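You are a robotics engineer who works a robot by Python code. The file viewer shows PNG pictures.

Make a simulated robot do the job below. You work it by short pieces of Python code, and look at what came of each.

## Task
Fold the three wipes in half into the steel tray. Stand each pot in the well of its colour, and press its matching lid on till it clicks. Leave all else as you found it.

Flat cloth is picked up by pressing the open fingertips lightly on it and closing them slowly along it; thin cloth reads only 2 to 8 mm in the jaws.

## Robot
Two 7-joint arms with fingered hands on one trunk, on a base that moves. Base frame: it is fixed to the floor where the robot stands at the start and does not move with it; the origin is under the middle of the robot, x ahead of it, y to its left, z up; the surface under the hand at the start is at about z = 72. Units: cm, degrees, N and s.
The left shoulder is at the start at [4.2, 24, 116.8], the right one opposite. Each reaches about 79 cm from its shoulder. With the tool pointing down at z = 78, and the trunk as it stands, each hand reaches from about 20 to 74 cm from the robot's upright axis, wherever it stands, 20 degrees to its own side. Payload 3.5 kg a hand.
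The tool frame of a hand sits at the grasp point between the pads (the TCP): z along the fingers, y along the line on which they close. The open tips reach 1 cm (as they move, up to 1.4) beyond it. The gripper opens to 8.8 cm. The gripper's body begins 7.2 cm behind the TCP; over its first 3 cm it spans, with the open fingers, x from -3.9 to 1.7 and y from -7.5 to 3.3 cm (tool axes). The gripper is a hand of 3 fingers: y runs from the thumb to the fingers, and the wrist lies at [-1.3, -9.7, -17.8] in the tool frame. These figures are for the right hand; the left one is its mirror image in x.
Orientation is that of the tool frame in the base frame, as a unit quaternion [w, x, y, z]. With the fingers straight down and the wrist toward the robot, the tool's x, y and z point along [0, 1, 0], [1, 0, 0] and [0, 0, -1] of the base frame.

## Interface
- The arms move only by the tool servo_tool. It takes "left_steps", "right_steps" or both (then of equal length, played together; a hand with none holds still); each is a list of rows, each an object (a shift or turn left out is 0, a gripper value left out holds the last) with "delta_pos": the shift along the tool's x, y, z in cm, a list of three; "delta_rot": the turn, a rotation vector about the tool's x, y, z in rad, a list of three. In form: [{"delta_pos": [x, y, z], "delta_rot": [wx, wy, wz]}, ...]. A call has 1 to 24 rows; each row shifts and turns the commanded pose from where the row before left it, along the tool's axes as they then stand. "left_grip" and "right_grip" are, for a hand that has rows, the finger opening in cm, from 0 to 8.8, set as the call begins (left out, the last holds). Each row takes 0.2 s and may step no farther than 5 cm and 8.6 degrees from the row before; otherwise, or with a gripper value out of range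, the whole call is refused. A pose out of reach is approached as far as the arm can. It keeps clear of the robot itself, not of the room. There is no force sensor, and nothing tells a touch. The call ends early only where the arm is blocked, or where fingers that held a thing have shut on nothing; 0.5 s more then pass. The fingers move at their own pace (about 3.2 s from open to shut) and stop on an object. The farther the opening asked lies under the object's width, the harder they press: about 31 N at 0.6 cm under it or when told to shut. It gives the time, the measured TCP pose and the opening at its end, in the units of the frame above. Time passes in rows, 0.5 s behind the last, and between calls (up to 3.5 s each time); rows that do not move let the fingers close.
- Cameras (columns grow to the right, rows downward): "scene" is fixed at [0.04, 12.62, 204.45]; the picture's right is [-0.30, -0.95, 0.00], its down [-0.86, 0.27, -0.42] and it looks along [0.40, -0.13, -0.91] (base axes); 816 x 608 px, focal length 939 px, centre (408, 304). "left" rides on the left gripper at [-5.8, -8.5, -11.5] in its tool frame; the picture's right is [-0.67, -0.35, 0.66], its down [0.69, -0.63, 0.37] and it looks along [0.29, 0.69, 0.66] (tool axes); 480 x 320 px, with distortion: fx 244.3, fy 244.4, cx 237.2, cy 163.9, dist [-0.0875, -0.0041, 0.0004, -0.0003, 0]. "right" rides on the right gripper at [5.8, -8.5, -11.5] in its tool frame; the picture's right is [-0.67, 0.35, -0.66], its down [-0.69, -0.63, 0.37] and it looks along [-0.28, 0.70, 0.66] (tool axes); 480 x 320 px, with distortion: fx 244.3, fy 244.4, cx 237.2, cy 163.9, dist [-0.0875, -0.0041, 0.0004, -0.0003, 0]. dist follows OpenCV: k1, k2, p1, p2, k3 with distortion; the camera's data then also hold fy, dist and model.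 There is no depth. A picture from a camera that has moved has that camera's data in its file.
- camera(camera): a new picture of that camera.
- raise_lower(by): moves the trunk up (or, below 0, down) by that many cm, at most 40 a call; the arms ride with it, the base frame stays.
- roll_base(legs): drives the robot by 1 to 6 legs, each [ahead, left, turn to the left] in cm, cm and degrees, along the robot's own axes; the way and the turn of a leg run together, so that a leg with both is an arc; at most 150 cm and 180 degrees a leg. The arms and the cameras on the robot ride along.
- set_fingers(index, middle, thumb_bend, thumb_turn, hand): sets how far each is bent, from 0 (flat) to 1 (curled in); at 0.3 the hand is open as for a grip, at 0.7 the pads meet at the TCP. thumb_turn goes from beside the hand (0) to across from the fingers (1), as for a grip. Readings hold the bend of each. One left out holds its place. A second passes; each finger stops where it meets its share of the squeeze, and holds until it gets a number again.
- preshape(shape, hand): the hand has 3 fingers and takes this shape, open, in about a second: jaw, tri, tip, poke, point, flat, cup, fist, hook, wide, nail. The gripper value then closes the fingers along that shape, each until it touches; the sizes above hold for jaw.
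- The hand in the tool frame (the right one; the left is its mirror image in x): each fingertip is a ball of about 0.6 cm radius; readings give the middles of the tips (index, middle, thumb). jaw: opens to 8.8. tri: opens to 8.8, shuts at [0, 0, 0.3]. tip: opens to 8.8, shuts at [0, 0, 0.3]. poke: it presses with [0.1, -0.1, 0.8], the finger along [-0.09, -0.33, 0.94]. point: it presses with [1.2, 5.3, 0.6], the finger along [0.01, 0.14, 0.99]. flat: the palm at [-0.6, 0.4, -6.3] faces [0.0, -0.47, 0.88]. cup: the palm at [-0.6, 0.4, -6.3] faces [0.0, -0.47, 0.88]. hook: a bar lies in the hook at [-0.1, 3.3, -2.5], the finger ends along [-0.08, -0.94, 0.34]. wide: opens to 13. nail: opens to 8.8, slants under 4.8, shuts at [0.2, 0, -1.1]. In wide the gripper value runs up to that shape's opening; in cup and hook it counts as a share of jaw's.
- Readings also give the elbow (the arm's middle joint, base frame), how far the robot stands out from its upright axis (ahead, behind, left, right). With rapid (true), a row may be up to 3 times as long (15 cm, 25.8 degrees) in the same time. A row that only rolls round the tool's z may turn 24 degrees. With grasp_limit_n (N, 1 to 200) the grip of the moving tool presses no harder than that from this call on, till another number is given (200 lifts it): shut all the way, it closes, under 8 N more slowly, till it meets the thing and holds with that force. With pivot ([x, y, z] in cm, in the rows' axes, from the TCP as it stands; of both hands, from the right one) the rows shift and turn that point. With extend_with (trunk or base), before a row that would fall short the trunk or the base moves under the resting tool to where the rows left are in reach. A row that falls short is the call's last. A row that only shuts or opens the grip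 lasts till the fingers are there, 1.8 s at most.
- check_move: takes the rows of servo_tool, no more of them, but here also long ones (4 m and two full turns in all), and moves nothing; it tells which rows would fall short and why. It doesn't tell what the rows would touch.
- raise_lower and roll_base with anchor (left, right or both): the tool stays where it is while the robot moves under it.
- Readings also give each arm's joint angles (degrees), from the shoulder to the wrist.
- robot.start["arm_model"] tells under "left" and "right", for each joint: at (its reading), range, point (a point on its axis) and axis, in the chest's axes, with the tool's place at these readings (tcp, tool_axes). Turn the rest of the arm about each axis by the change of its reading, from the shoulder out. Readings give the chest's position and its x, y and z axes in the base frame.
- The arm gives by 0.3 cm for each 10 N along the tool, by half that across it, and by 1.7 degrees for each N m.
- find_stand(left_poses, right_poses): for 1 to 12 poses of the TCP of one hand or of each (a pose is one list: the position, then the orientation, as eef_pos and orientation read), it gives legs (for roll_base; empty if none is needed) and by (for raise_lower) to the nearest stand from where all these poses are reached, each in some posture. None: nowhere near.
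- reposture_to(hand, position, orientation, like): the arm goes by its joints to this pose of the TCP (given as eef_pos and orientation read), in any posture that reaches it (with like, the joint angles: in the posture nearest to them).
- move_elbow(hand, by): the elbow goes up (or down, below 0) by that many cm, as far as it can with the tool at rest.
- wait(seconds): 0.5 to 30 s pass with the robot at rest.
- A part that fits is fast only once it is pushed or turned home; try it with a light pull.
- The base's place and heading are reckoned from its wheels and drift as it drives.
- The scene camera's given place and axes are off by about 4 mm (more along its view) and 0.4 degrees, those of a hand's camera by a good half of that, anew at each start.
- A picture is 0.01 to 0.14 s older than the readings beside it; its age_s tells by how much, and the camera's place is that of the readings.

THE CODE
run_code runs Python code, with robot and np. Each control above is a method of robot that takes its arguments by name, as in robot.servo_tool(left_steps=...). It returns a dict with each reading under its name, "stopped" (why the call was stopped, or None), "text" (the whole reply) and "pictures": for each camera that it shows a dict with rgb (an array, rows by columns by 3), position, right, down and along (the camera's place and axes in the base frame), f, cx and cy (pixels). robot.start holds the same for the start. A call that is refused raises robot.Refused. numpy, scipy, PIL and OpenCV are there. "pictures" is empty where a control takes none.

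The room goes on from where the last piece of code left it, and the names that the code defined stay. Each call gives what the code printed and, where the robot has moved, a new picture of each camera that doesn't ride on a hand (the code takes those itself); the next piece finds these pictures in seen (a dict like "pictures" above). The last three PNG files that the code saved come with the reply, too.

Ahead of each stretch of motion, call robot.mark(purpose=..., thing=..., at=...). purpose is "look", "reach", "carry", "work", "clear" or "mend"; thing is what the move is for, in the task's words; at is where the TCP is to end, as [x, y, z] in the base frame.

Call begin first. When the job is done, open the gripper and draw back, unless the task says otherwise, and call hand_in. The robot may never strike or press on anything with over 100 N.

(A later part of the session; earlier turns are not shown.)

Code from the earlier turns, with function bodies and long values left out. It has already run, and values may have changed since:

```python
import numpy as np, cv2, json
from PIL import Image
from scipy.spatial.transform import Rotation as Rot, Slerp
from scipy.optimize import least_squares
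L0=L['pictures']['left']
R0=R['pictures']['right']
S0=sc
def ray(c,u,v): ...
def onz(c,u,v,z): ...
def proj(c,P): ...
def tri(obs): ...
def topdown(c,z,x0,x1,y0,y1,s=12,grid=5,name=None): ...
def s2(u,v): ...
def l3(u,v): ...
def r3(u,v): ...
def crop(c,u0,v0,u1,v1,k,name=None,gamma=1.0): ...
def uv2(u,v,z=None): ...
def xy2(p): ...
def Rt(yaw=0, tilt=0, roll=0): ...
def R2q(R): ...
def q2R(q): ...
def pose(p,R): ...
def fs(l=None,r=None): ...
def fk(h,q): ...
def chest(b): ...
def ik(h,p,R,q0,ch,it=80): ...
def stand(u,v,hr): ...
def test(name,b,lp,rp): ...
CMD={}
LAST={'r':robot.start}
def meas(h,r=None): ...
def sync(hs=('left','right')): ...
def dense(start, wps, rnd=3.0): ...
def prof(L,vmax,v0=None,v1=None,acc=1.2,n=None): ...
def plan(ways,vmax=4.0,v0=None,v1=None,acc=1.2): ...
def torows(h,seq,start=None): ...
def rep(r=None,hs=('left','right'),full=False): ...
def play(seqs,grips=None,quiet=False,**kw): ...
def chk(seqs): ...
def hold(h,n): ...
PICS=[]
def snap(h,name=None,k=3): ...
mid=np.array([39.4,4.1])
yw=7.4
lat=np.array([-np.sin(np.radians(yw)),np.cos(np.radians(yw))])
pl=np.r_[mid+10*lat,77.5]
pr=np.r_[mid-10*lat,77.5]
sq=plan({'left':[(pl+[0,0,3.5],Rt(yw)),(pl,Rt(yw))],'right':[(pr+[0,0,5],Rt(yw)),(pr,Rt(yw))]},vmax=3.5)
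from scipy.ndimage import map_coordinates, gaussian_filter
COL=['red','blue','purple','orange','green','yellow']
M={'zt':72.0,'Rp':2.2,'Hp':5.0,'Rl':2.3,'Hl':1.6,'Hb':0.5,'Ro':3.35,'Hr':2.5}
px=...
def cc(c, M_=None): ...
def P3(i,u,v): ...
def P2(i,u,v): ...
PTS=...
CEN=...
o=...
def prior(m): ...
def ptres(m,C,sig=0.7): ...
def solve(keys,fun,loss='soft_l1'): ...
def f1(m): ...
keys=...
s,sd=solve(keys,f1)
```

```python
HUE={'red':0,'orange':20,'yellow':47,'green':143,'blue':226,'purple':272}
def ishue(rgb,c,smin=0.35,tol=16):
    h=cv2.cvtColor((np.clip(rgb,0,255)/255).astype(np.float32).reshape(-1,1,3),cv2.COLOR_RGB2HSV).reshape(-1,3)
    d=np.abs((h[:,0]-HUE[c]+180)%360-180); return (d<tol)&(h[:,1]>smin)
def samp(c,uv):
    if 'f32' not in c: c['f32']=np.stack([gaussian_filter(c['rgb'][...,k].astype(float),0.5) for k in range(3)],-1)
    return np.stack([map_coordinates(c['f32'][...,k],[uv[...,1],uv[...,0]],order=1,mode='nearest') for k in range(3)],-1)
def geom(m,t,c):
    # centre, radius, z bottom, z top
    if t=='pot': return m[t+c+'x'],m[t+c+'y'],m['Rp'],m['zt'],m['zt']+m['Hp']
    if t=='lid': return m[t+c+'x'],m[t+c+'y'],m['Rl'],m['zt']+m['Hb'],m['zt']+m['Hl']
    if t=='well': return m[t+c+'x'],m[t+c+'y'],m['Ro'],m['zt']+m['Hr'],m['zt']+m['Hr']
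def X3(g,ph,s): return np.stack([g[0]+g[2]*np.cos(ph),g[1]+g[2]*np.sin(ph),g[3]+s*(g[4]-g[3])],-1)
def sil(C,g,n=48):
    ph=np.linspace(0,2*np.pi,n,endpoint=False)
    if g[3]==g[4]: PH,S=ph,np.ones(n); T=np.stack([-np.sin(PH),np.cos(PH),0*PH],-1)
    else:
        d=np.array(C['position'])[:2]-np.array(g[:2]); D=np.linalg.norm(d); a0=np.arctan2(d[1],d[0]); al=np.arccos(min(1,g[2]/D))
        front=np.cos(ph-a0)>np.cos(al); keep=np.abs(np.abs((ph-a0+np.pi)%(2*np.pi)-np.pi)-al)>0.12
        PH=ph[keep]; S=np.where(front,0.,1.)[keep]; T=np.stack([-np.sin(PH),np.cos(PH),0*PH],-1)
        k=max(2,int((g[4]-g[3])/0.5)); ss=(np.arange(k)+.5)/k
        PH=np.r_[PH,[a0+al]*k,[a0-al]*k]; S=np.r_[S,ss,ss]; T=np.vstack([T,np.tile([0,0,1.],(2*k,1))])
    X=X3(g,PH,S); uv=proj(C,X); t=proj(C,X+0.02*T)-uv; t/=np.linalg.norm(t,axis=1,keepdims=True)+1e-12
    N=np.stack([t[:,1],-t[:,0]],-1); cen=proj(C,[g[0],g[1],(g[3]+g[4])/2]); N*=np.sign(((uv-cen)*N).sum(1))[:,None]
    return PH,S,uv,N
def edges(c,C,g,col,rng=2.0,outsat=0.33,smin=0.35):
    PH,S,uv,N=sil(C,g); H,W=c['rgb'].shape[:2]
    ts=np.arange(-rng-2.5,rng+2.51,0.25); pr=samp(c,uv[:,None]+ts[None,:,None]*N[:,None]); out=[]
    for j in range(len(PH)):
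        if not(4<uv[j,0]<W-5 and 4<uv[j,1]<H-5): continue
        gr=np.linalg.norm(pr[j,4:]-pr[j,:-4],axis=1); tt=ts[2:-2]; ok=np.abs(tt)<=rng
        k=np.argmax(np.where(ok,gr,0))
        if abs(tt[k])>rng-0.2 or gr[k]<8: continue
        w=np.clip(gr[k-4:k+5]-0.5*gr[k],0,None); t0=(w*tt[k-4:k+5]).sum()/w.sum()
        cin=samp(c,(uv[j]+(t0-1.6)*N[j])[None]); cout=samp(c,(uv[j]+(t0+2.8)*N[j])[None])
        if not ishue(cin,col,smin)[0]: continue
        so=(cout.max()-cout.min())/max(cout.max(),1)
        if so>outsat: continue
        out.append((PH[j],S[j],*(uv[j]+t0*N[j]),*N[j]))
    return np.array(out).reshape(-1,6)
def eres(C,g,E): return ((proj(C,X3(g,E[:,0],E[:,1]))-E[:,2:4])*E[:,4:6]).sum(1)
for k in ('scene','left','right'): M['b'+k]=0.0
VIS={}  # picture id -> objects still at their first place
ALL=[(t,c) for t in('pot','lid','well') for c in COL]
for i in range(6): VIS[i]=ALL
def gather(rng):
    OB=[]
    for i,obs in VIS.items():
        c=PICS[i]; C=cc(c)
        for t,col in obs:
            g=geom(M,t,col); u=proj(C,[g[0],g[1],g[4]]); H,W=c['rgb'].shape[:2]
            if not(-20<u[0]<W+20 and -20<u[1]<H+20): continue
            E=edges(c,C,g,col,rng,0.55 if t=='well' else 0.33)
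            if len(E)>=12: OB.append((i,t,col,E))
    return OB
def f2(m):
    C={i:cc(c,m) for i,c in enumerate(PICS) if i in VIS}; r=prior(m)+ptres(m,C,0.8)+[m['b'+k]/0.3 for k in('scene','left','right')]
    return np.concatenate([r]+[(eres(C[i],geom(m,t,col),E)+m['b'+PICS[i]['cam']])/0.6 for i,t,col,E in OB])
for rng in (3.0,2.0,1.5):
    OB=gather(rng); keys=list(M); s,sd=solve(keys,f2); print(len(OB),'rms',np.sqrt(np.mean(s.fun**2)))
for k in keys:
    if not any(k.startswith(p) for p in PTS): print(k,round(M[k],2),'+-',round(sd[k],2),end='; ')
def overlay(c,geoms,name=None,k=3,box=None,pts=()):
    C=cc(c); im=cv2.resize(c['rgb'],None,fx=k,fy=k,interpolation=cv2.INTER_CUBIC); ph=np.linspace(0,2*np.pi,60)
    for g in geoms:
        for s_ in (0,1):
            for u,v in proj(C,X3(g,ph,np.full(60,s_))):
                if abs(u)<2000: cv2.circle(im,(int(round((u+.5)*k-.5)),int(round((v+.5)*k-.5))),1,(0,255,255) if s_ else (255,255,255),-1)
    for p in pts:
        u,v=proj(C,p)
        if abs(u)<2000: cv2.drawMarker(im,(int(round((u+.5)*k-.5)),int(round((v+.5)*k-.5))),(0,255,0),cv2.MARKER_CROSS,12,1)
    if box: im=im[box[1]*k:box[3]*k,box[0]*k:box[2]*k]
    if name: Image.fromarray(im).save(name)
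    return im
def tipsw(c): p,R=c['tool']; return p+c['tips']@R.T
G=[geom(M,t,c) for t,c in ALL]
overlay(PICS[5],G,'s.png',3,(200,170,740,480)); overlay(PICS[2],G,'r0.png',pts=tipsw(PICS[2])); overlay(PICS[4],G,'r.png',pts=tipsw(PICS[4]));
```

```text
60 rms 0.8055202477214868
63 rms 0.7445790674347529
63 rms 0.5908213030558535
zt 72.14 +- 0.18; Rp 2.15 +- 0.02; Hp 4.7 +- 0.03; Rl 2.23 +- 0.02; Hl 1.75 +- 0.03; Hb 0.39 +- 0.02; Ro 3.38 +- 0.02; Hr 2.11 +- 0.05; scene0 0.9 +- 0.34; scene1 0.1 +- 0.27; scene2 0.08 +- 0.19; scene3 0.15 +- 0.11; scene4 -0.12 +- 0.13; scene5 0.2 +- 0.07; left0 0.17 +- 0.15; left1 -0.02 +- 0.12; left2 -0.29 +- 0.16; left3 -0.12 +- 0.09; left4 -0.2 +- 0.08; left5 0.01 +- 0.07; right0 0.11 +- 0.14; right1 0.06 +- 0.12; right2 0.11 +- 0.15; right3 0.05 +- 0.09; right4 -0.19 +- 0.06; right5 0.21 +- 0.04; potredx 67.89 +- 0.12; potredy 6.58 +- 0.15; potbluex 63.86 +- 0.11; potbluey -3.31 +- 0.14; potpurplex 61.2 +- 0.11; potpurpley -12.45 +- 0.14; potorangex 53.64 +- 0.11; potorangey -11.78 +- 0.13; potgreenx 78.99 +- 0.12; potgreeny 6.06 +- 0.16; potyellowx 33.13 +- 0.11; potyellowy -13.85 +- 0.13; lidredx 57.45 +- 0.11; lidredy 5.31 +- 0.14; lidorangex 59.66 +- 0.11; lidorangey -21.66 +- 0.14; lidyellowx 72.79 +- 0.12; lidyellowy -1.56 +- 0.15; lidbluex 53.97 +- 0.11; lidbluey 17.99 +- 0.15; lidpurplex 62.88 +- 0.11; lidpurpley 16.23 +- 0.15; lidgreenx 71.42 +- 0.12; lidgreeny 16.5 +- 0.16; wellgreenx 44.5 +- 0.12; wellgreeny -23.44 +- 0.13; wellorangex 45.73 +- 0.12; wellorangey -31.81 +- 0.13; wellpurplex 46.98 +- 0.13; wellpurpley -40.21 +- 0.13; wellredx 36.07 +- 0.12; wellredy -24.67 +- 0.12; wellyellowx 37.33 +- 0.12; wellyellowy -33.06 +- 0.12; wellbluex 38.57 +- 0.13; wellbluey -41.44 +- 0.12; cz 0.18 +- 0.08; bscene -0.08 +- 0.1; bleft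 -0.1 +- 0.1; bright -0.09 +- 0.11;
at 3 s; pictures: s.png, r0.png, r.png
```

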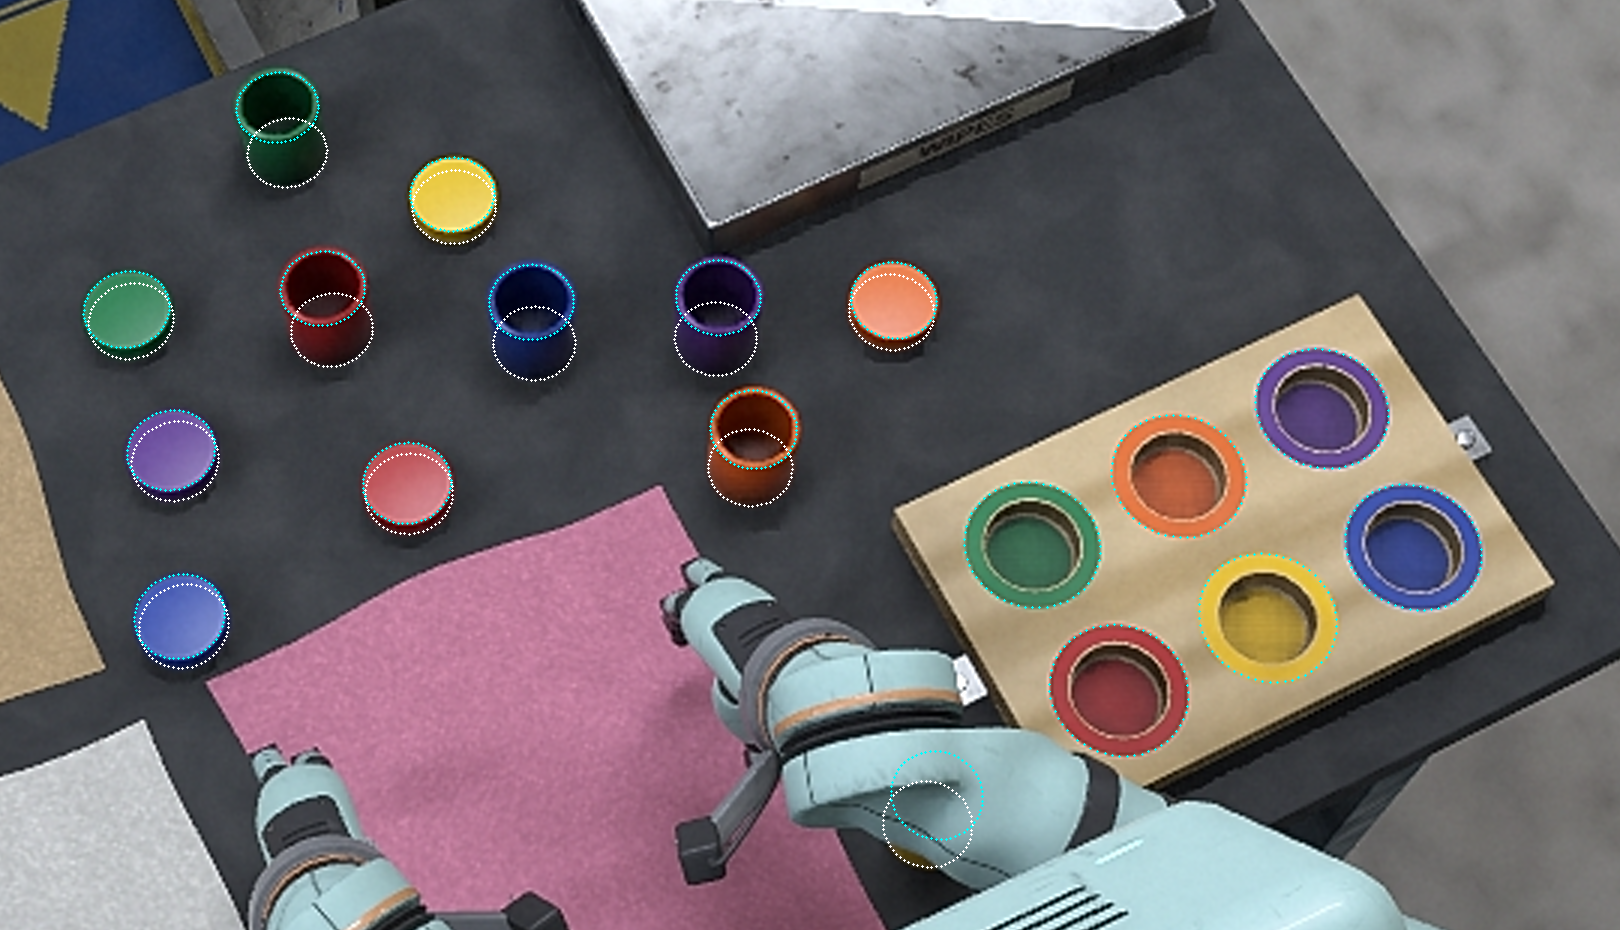

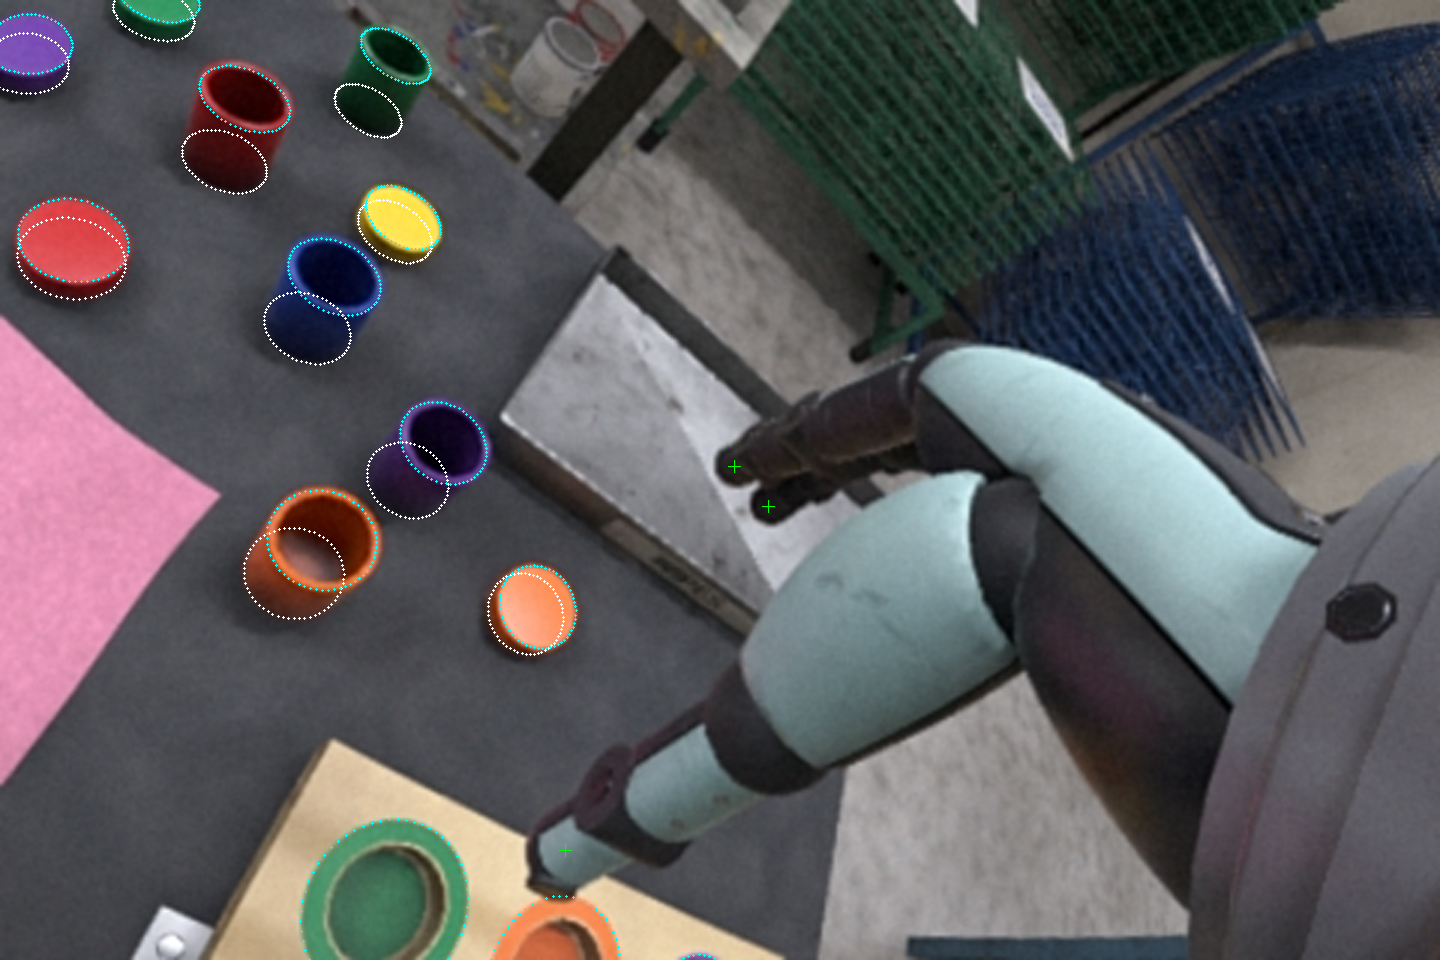

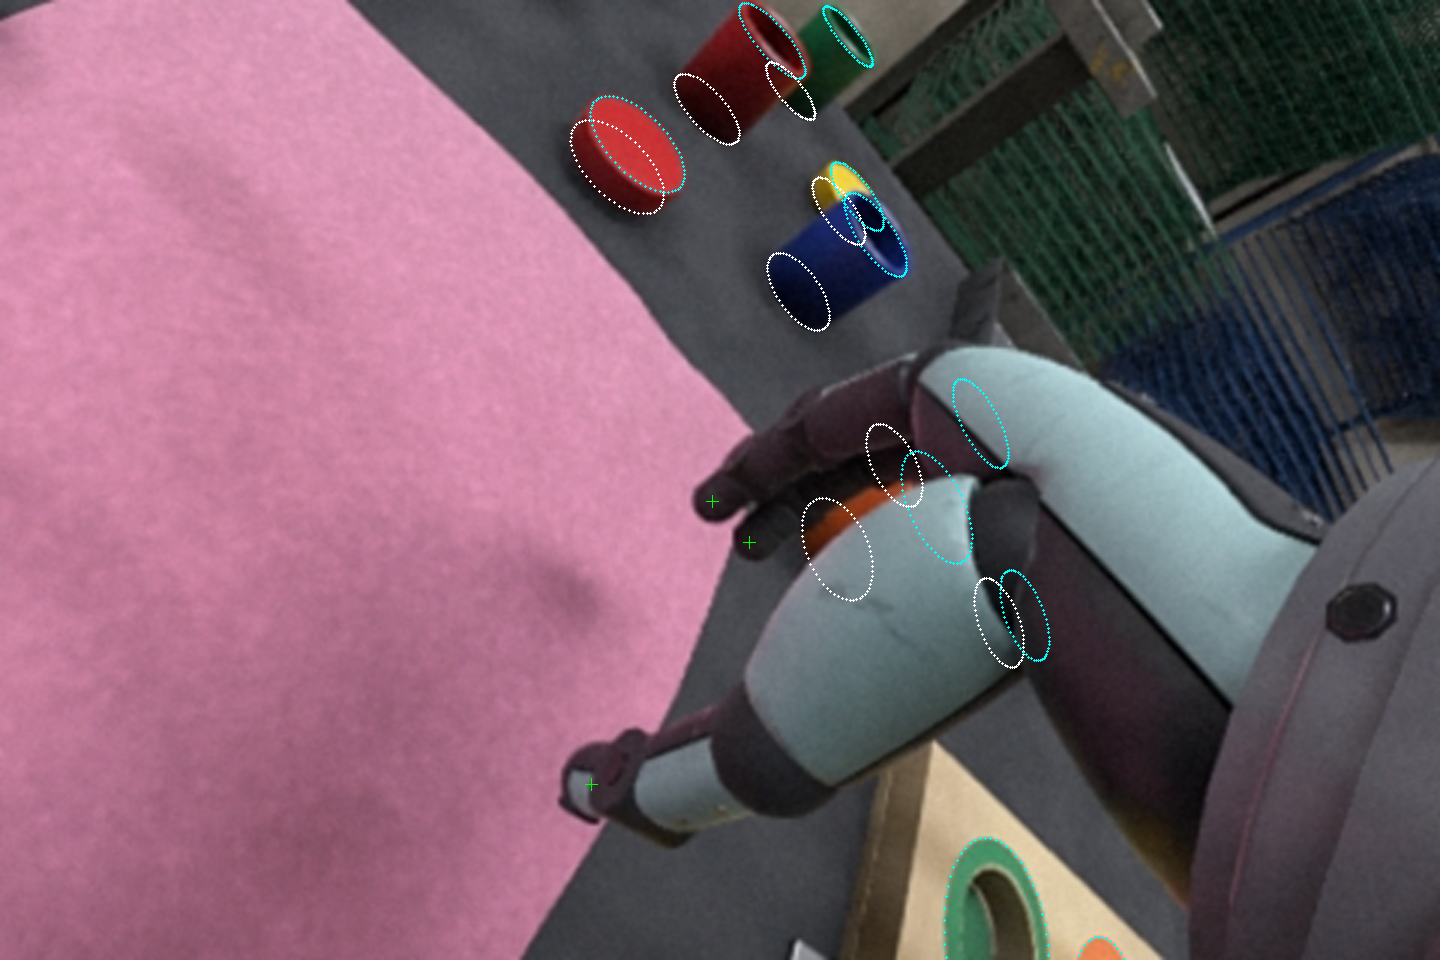

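```python
ims=[topdown(cc(PICS[i]),72.3,20,60,-14,24,s=14) for i in (0,1,3,4)]
ims.append(topdown(cc(PICS[2]),72.3,20,60,-14,24,s=14)); ims.append((ims[0]*0.5+ims[1]*0.5).astype(np.uint8))
Image.fromarray(np.vstack([np.hstack(ims[:3]),np.hstack(ims[3:])])).save('a.png')
for k in PTS: 
    p=np.array([M[k+'x'],M[k+'y'],M[k+'z']]); print(k,p.round(2),xy2(p).round(2))
SC=cc(S0)
def sp(u,v,z): return onz(SC,(u+.5)/2-.5,(v+.5)/2-.5,z)
for n,(u,v) in {'tanFL':(51,627),'tanNL':(147,926)}.items(): p=sp(u,v,72.3); print(n,p.round(2),xy2(p).round(2))
for n,(u,v) in {'tabFL':(15,608),'tabFR':(1103,163),'tabNR':(1512,753)}.items(): p=sp(u,v,72.15); print(n,p.round(2),xy2(p).round(2))
for n,(u,v) in {'trayFR':(1095,178),'trayNR':(1209,344)}.items(): p=sp(u,v,M['trayNLz']); print(n,p.round(2),xy2(p).round(2))
for n,(u,v) in {'floorFL':(784,330),'floorFR':(1090,204)}.items():
    for z in (72.15,72.5): p=sp(u,v,z); print(n,p.round(2),xy2(p).round(2))
```

```text
pinkFL [50.75 17.63 72.34] [52.81  9.84 72.34]
pinkNL [24.68 14.47 72.32] [26.57 10.62 72.32]
whiteFR [49.66 21.14 72.37] [52.26 13.48 72.37]
whiteNR [23.83 17.86 72.32] [26.23 14.09 72.32]
whiteFL [46.61 45.76 72.33] [52.93 38.28 72.33]
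tanNR [53.04 22.27 72.3 ] [55.77 14.09 72.3 ]
tanFR [78.95 25.37 72.29] [81.85 13.28 72.29]
pinkFR [54.05 -7.09 72.32] [ 52.38 -15.09  72.32]
rackFL [ 48.34 -17.55  74.26] [ 45.17 -24.58  74.26]
trayNL [ 65.37 -13.49  75.93] [ 62.62 -23.12  75.93]
trayFL [ 84.3  -10.99  75.3 ] [ 81.71 -23.47  75.3 ]
tanFL [75.71 50.17 72.3 ] [82.36 38.28 72.3 ]
tanNL [49.74 46.89 72.3 ] [56.19 38.93 72.3 ]
tabFL [78.3  52.66 72.15] [85.29 40.36 72.15]
tabFR [ 92.43 -43.83  72.15] [ 84.84 -57.16  72.15]
tabNR [ 31.67 -52.79  72.15] [ 23.42 -56.93  72.15]
trayFR [ 88.52 -41.02  75.93] [ 81.39 -53.79  75.93]
trayNR [ 70.16 -43.71  75.93] [ 62.83 -53.71  75.93]
floorFL [ 84.44 -12.07  72.15] [ 81.69 -24.56  72.15]
floorFL [ 84.22 -12.01  72.5 ] [ 81.47 -24.47  72.5 ]
floorFR [ 88.66 -41.14  72.15] [ 81.51 -53.94  72.15]
floorFR [ 88.43 -41.    72.5 ] [ 81.3  -53.76  72.5 ]
at 3 s; pictures: a.png
```

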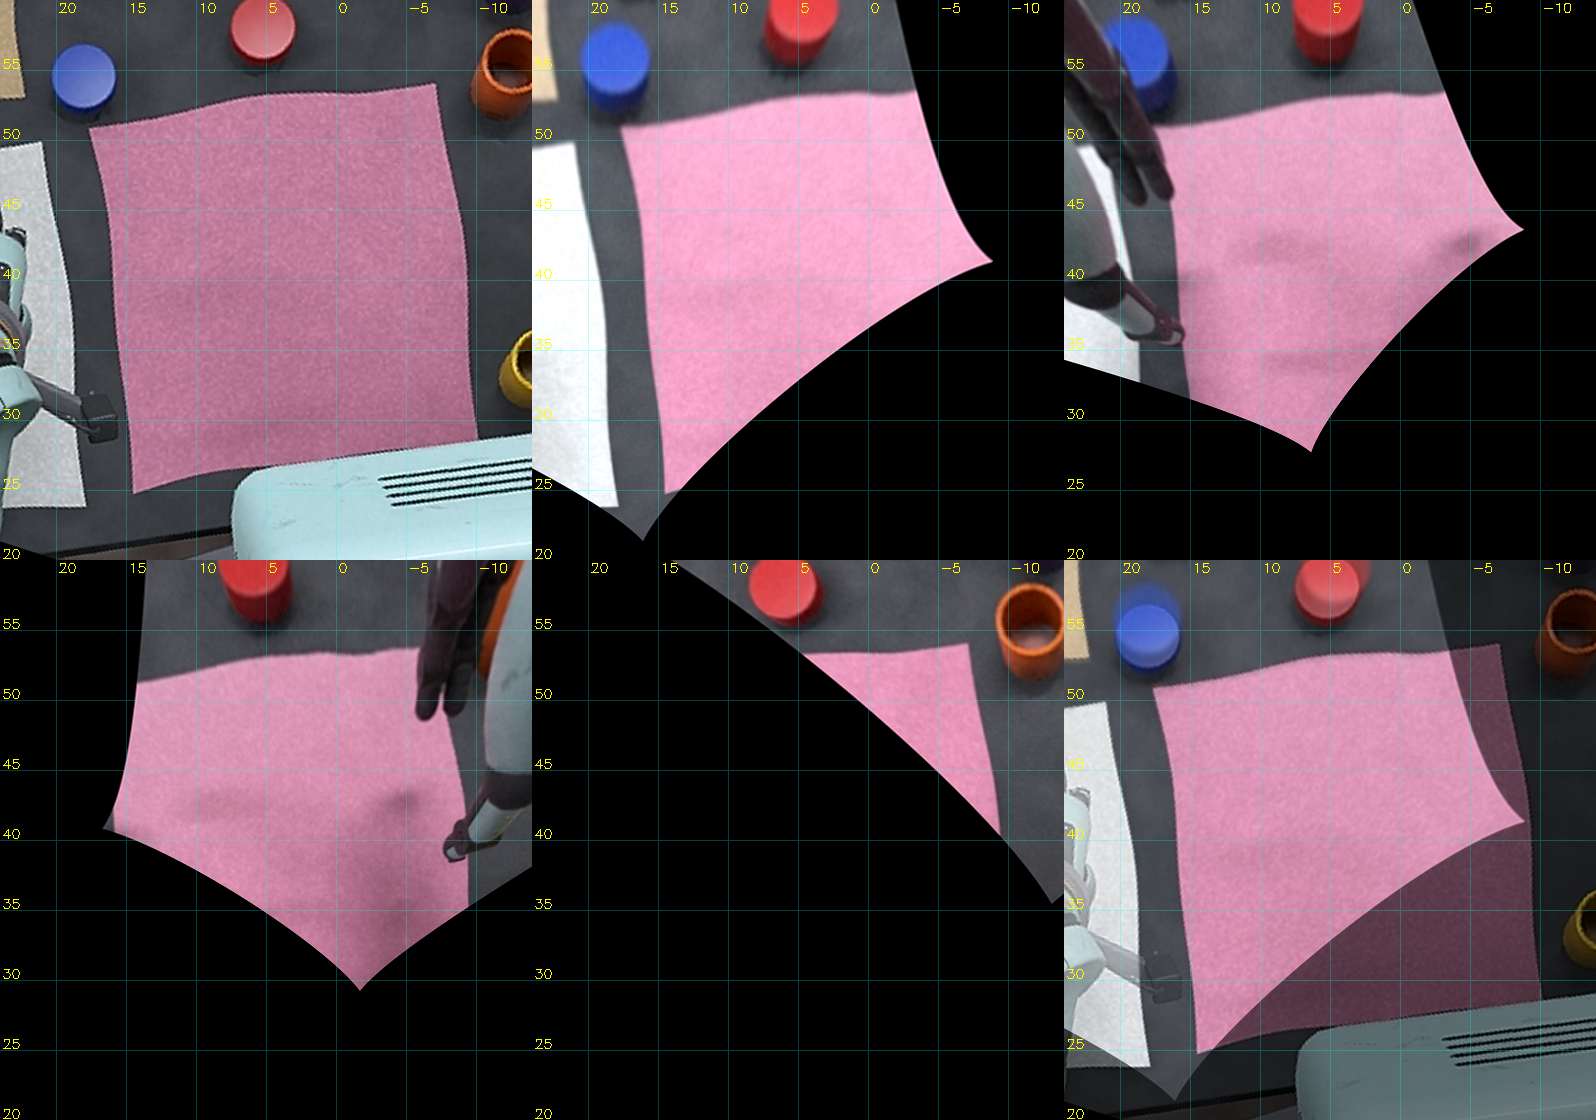

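```python
mid=np.array([39.38,3.7]); yw=7.6; lat=np.array([-np.sin(np.radians(yw)),np.cos(np.radians(yw))])
pl=np.r_[mid+9.8*lat,72.95]; pr=np.r_[mid-9.8*lat,72.95]
print(robot.camera(camera='scene')['text'])
sq=plan({'left':[(pl+[0,0,1.5],Rt(yw)),(pl,Rt(yw))],'right':[(pr+[0,0,1.5],Rt(yw)),(pr,Rt(yw))]},vmax=1.5,v1=0.25,acc=0.5)
print(len(sq['left']))
r=play(sq,quiet=True); rep(full=True)
cl=snap('left','l.png',2); cr=snap('right','r.png',2)
```

```text
taken
6
L pos [38.   13.42 73.11] err [-0.08  0.01  0.16] rot [-0.2 -0.  -0.1] gap 5.83 elb [5.0, 30.1, 87.2] q [2.7, 14.6, -32.2, 114.9, 11.8, -91.3, 71.6] tips [[-0.51, 3.56, 0.29], [0.9, 3.53, 0.32], [0.02, -3.67, 0.16]] bend [0.43, 0.43, 0.43, 0.99]
R pos [40.58 -6.03 73.09] err [-0.1  -0.02  0.14] rot [-0.   0.2  0.3] gap 5.99 elb [12.4, -30.2, 88.1] q [16.5, 16.7, -43.0, 106.6, 19.4, -88.3, 70.3] tips [[0.52, 3.63, 0.38], [-0.87, 3.55, 0.36], [0.03, -3.7, 0.21]] bend [0.42, 0.42, 0.44, 0.99]
  t 4.8 stopped None base [0.36, -0.11, -0.0] chest [0.64, 0.01, 117.13]
at 5 s; pictures: scene, l.png, r.png
```

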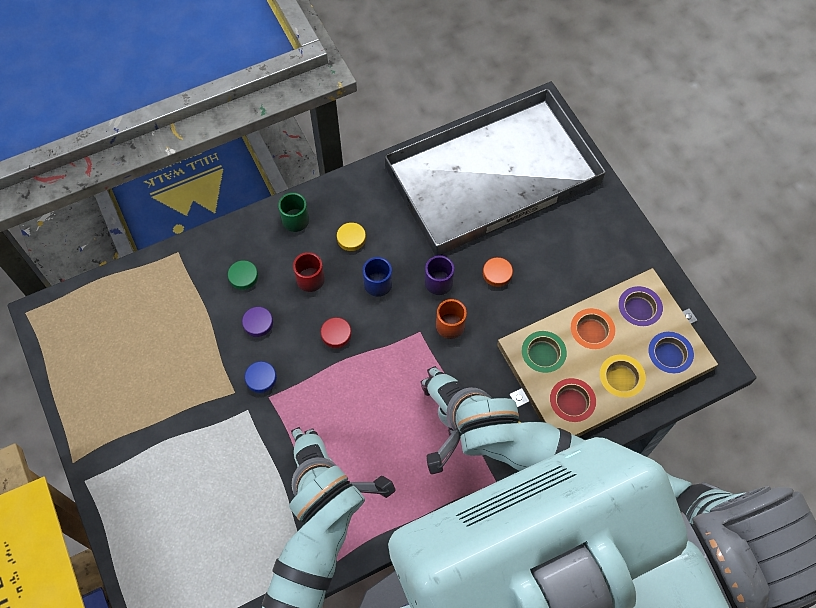

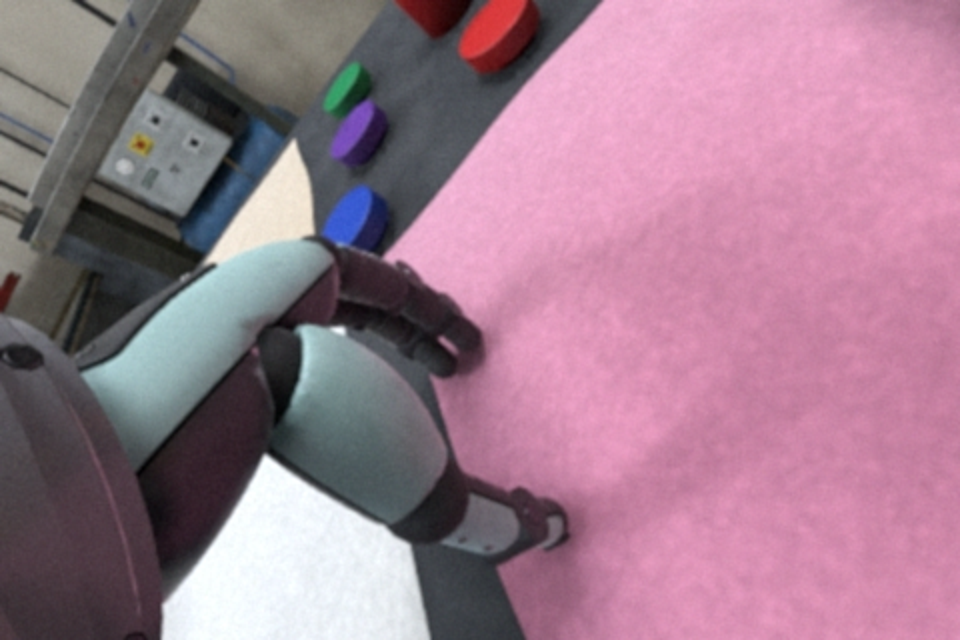

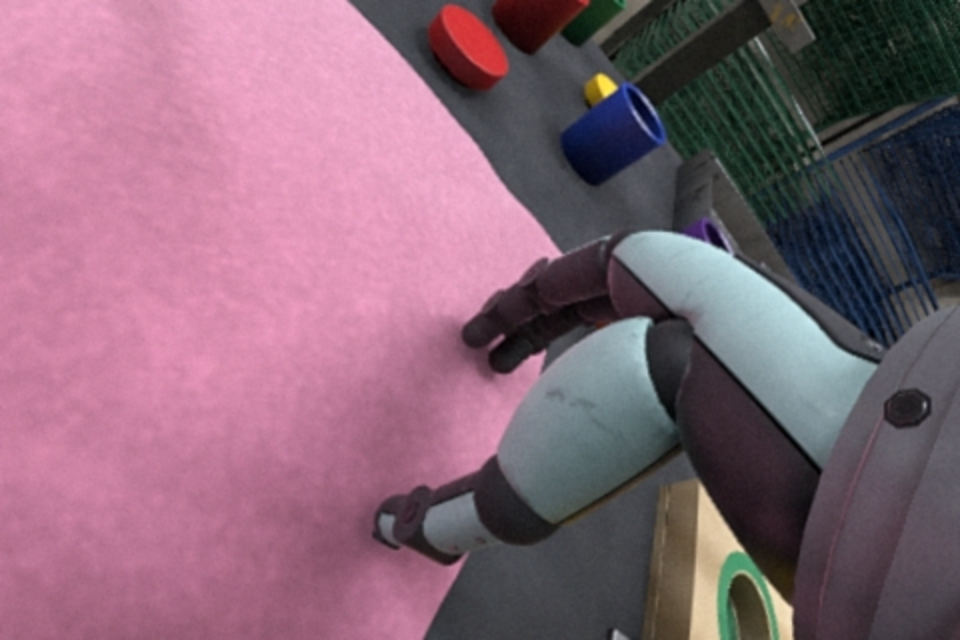

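```python
def shift(d,n,hs=('left','right')):
    return {h:[(CMD[h][0]+np.array(d,float)*(i+1)/n,CMD[h][1]) for i in range(n)] for h in hs}
r=play(shift([0,0,-0.3],2),quiet=True); rep(full=True)
```

```text
L pos [38.01 13.41 73.  ] err [-0.07 -0.    0.35] rot [-0.1 -0.2 -0.1] gap 5.83 elb [5.0, 30.1, 87.2] q [2.8, 14.7, -32.3, 114.5, 11.3, -90.7, 71.7] tips [[-0.51, 3.56, 0.29], [0.9, 3.53, 0.32], [0.02, -3.67, 0.16]] bend [0.43, 0.43, 0.43, 0.99]
R pos [40.58 -6.03 72.99] err [-0.1  -0.02  0.34] rot [ 0.  -0.2  0.3] gap 5.98 elb [12.3, -30.3, 88.2] q [16.5, 16.8, -43.1, 106.3, 18.9, -87.5, 70.2] tips [[0.52, 3.63, 0.38], [-0.87, 3.55, 0.36], [0.03, -3.7, 0.21]] bend [0.42, 0.43, 0.44, 0.99]
  t 5.4 stopped None base [0.36, -0.11, -0.0] chest [0.52, 0.01, 117.15]
at 5 s; pictures: scene
```

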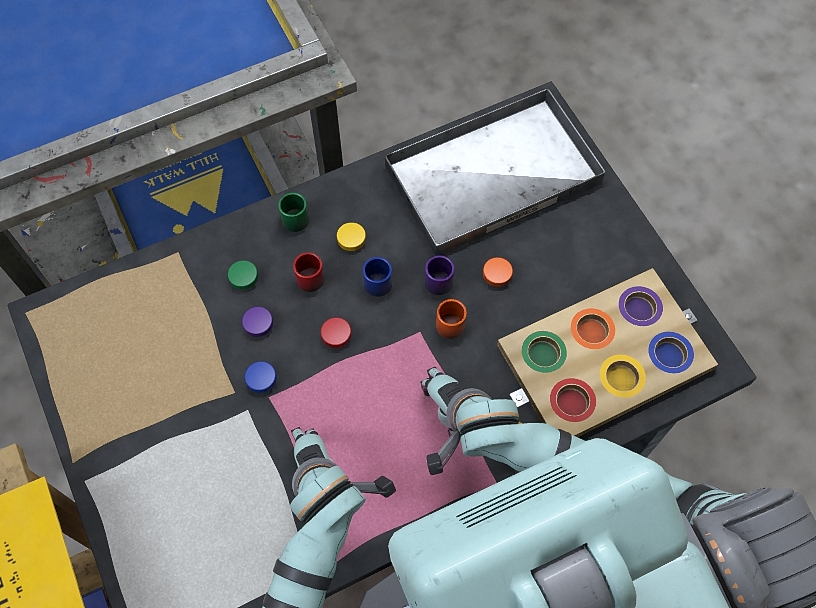

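```python
robot.mark(purpose='work',thing='pink wipe',at=[float(CMD['left'][0][0]),float(CMD['left'][0][1]),72.9])
sq={h:[(CMD[h][0]+[0,0,-0.1],Rt(yw,0.6))]*10 for h in('left','right')}
r=play(sq,{'left':0.0,'right':0.0},quiet=True); rep(full=True)
cl=snap('left','l.png',2); cr=snap('right','r.png',2); cs=snap('scene'); topdown(cc(cs),72.2,20,60,-16,24,s=20,name='s.png');
```

```text
L pos [38.07 13.38 73.04] err [-0.01 -0.03  0.49] rot [-0.  -0.2  0.1] gap 3.85 elb [5.0, 30.1, 87.2] q [2.8, 14.7, -32.5, 114.4, 10.6, -90.2, 71.9] tips [[-0.44, 2.25, 0.37], [0.88, 1.98, 0.33], [0.09, -3.3, 0.19]] bend [0.54, 0.58, 0.49, 1.0]
R pos [40.52 -5.98 73.01] err [-0.16  0.03  0.46] rot [0.1 0.3 0.3] gap 3.11 elb [12.3, -30.3, 88.1] q [16.5, 16.8, -43.2, 106.3, 18.9, -87.4, 70.2] tips [[0.49, 1.87, 0.31], [-0.9, 1.8, 0.24], [-0.14, -2.56, 0.32]] bend [0.59, 0.59, 0.55, 1.0]
  t 7.8 stopped None base [0.36, -0.11, -0.0] chest [0.46, -0.0, 117.14]
at 10 s; pictures: scene, l.png, r.png, s.png
```

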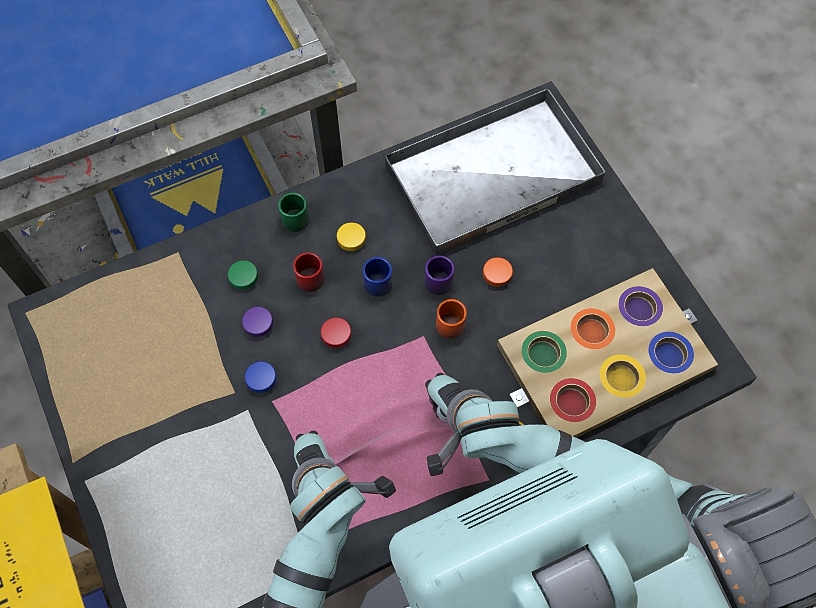

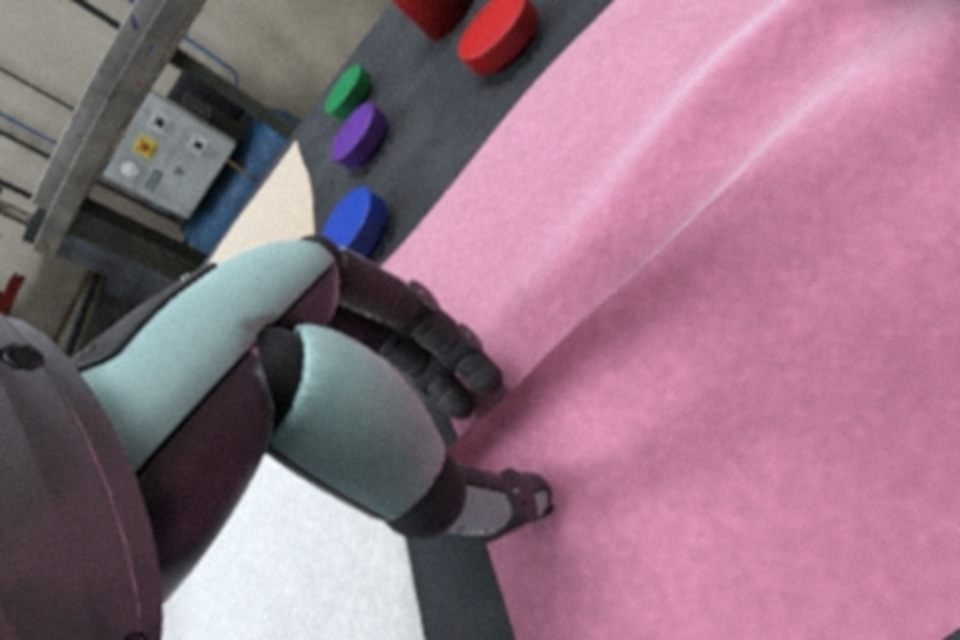

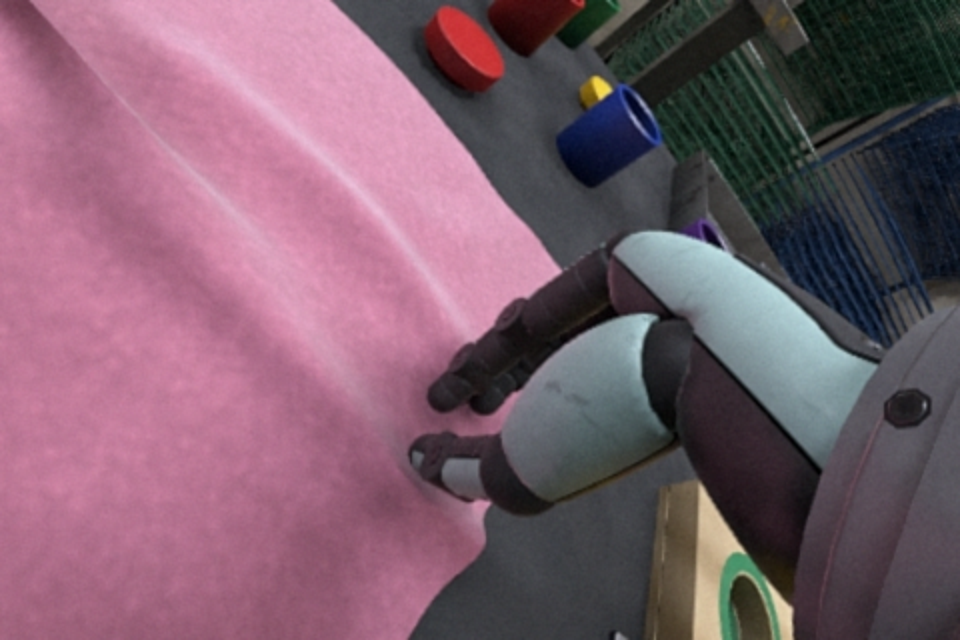

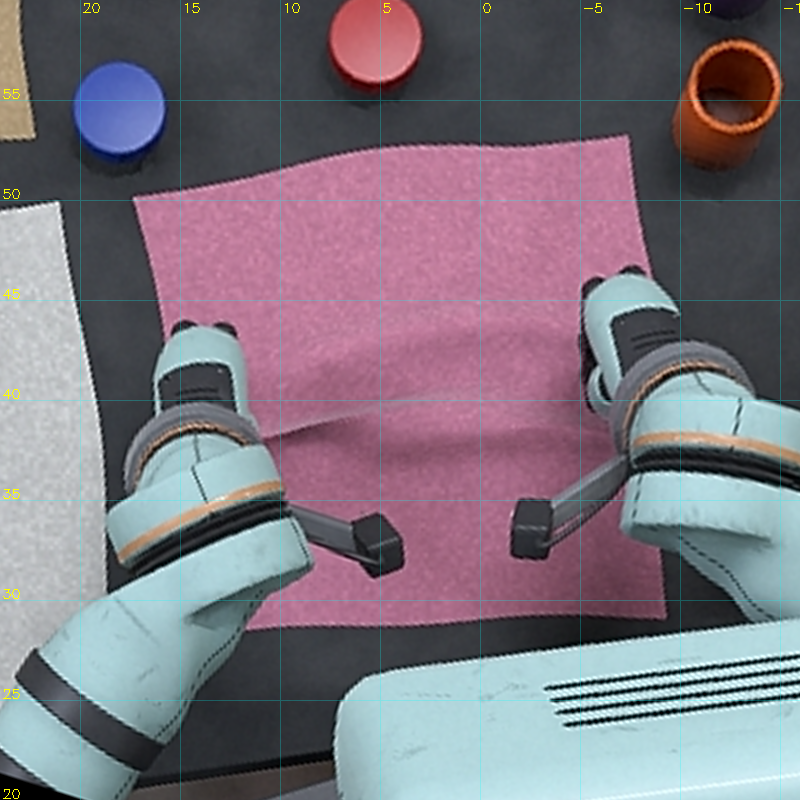

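```python
o=robot.camera(camera='left'); print(o.keys())
r=robot.wait(seconds=0.5); LAST['r']=r; rep(full=True)
cl=snap('left','l.png',3); cr=snap('right','r.png',3); cs=snap('scene'); topdown(cc(cs),72.2,20,60,-16,24,s=20,name='s.png');
```

```text
dict_keys(['stopped', 'text', 'taken', 'pictures'])
L pos [38.14 13.35 73.28] err [ 0.06 -0.06  0.73] rot [-0.3 -0.1  0.1] gap 0.0 elb [5.1, 30.1, 87.2] q [2.8, 14.6, -32.2, 114.9, 11.1, -90.6, 71.8] tips [[-0.46, 0.15, 0.31], [0.91, -0.42, 0.35], [-0.18, -1.06, 0.14]] bend [0.71, 0.73, 0.66, 1.0]
R pos [40.69 -6.08 72.97] err [ 0.01 -0.07  0.42] rot [-0.  -0.2  0.1] gap 0.0 elb [12.3, -30.3, 88.1] q [16.5, 16.9, -43.3, 106.2, 18.1, -87.0, 70.4] tips [[0.49, -0.46, 0.1], [-0.92, 0.47, 0.32], [-0.32, 0.17, 0.19]] bend [0.73, 0.7, 0.7, 1.0]
  t 10.4 stopped None base [0.36, -0.11, -0.0] chest [0.5, -0.02, 117.14]
at 13 s; pictures: scene, l.png, r.png, s.png
```

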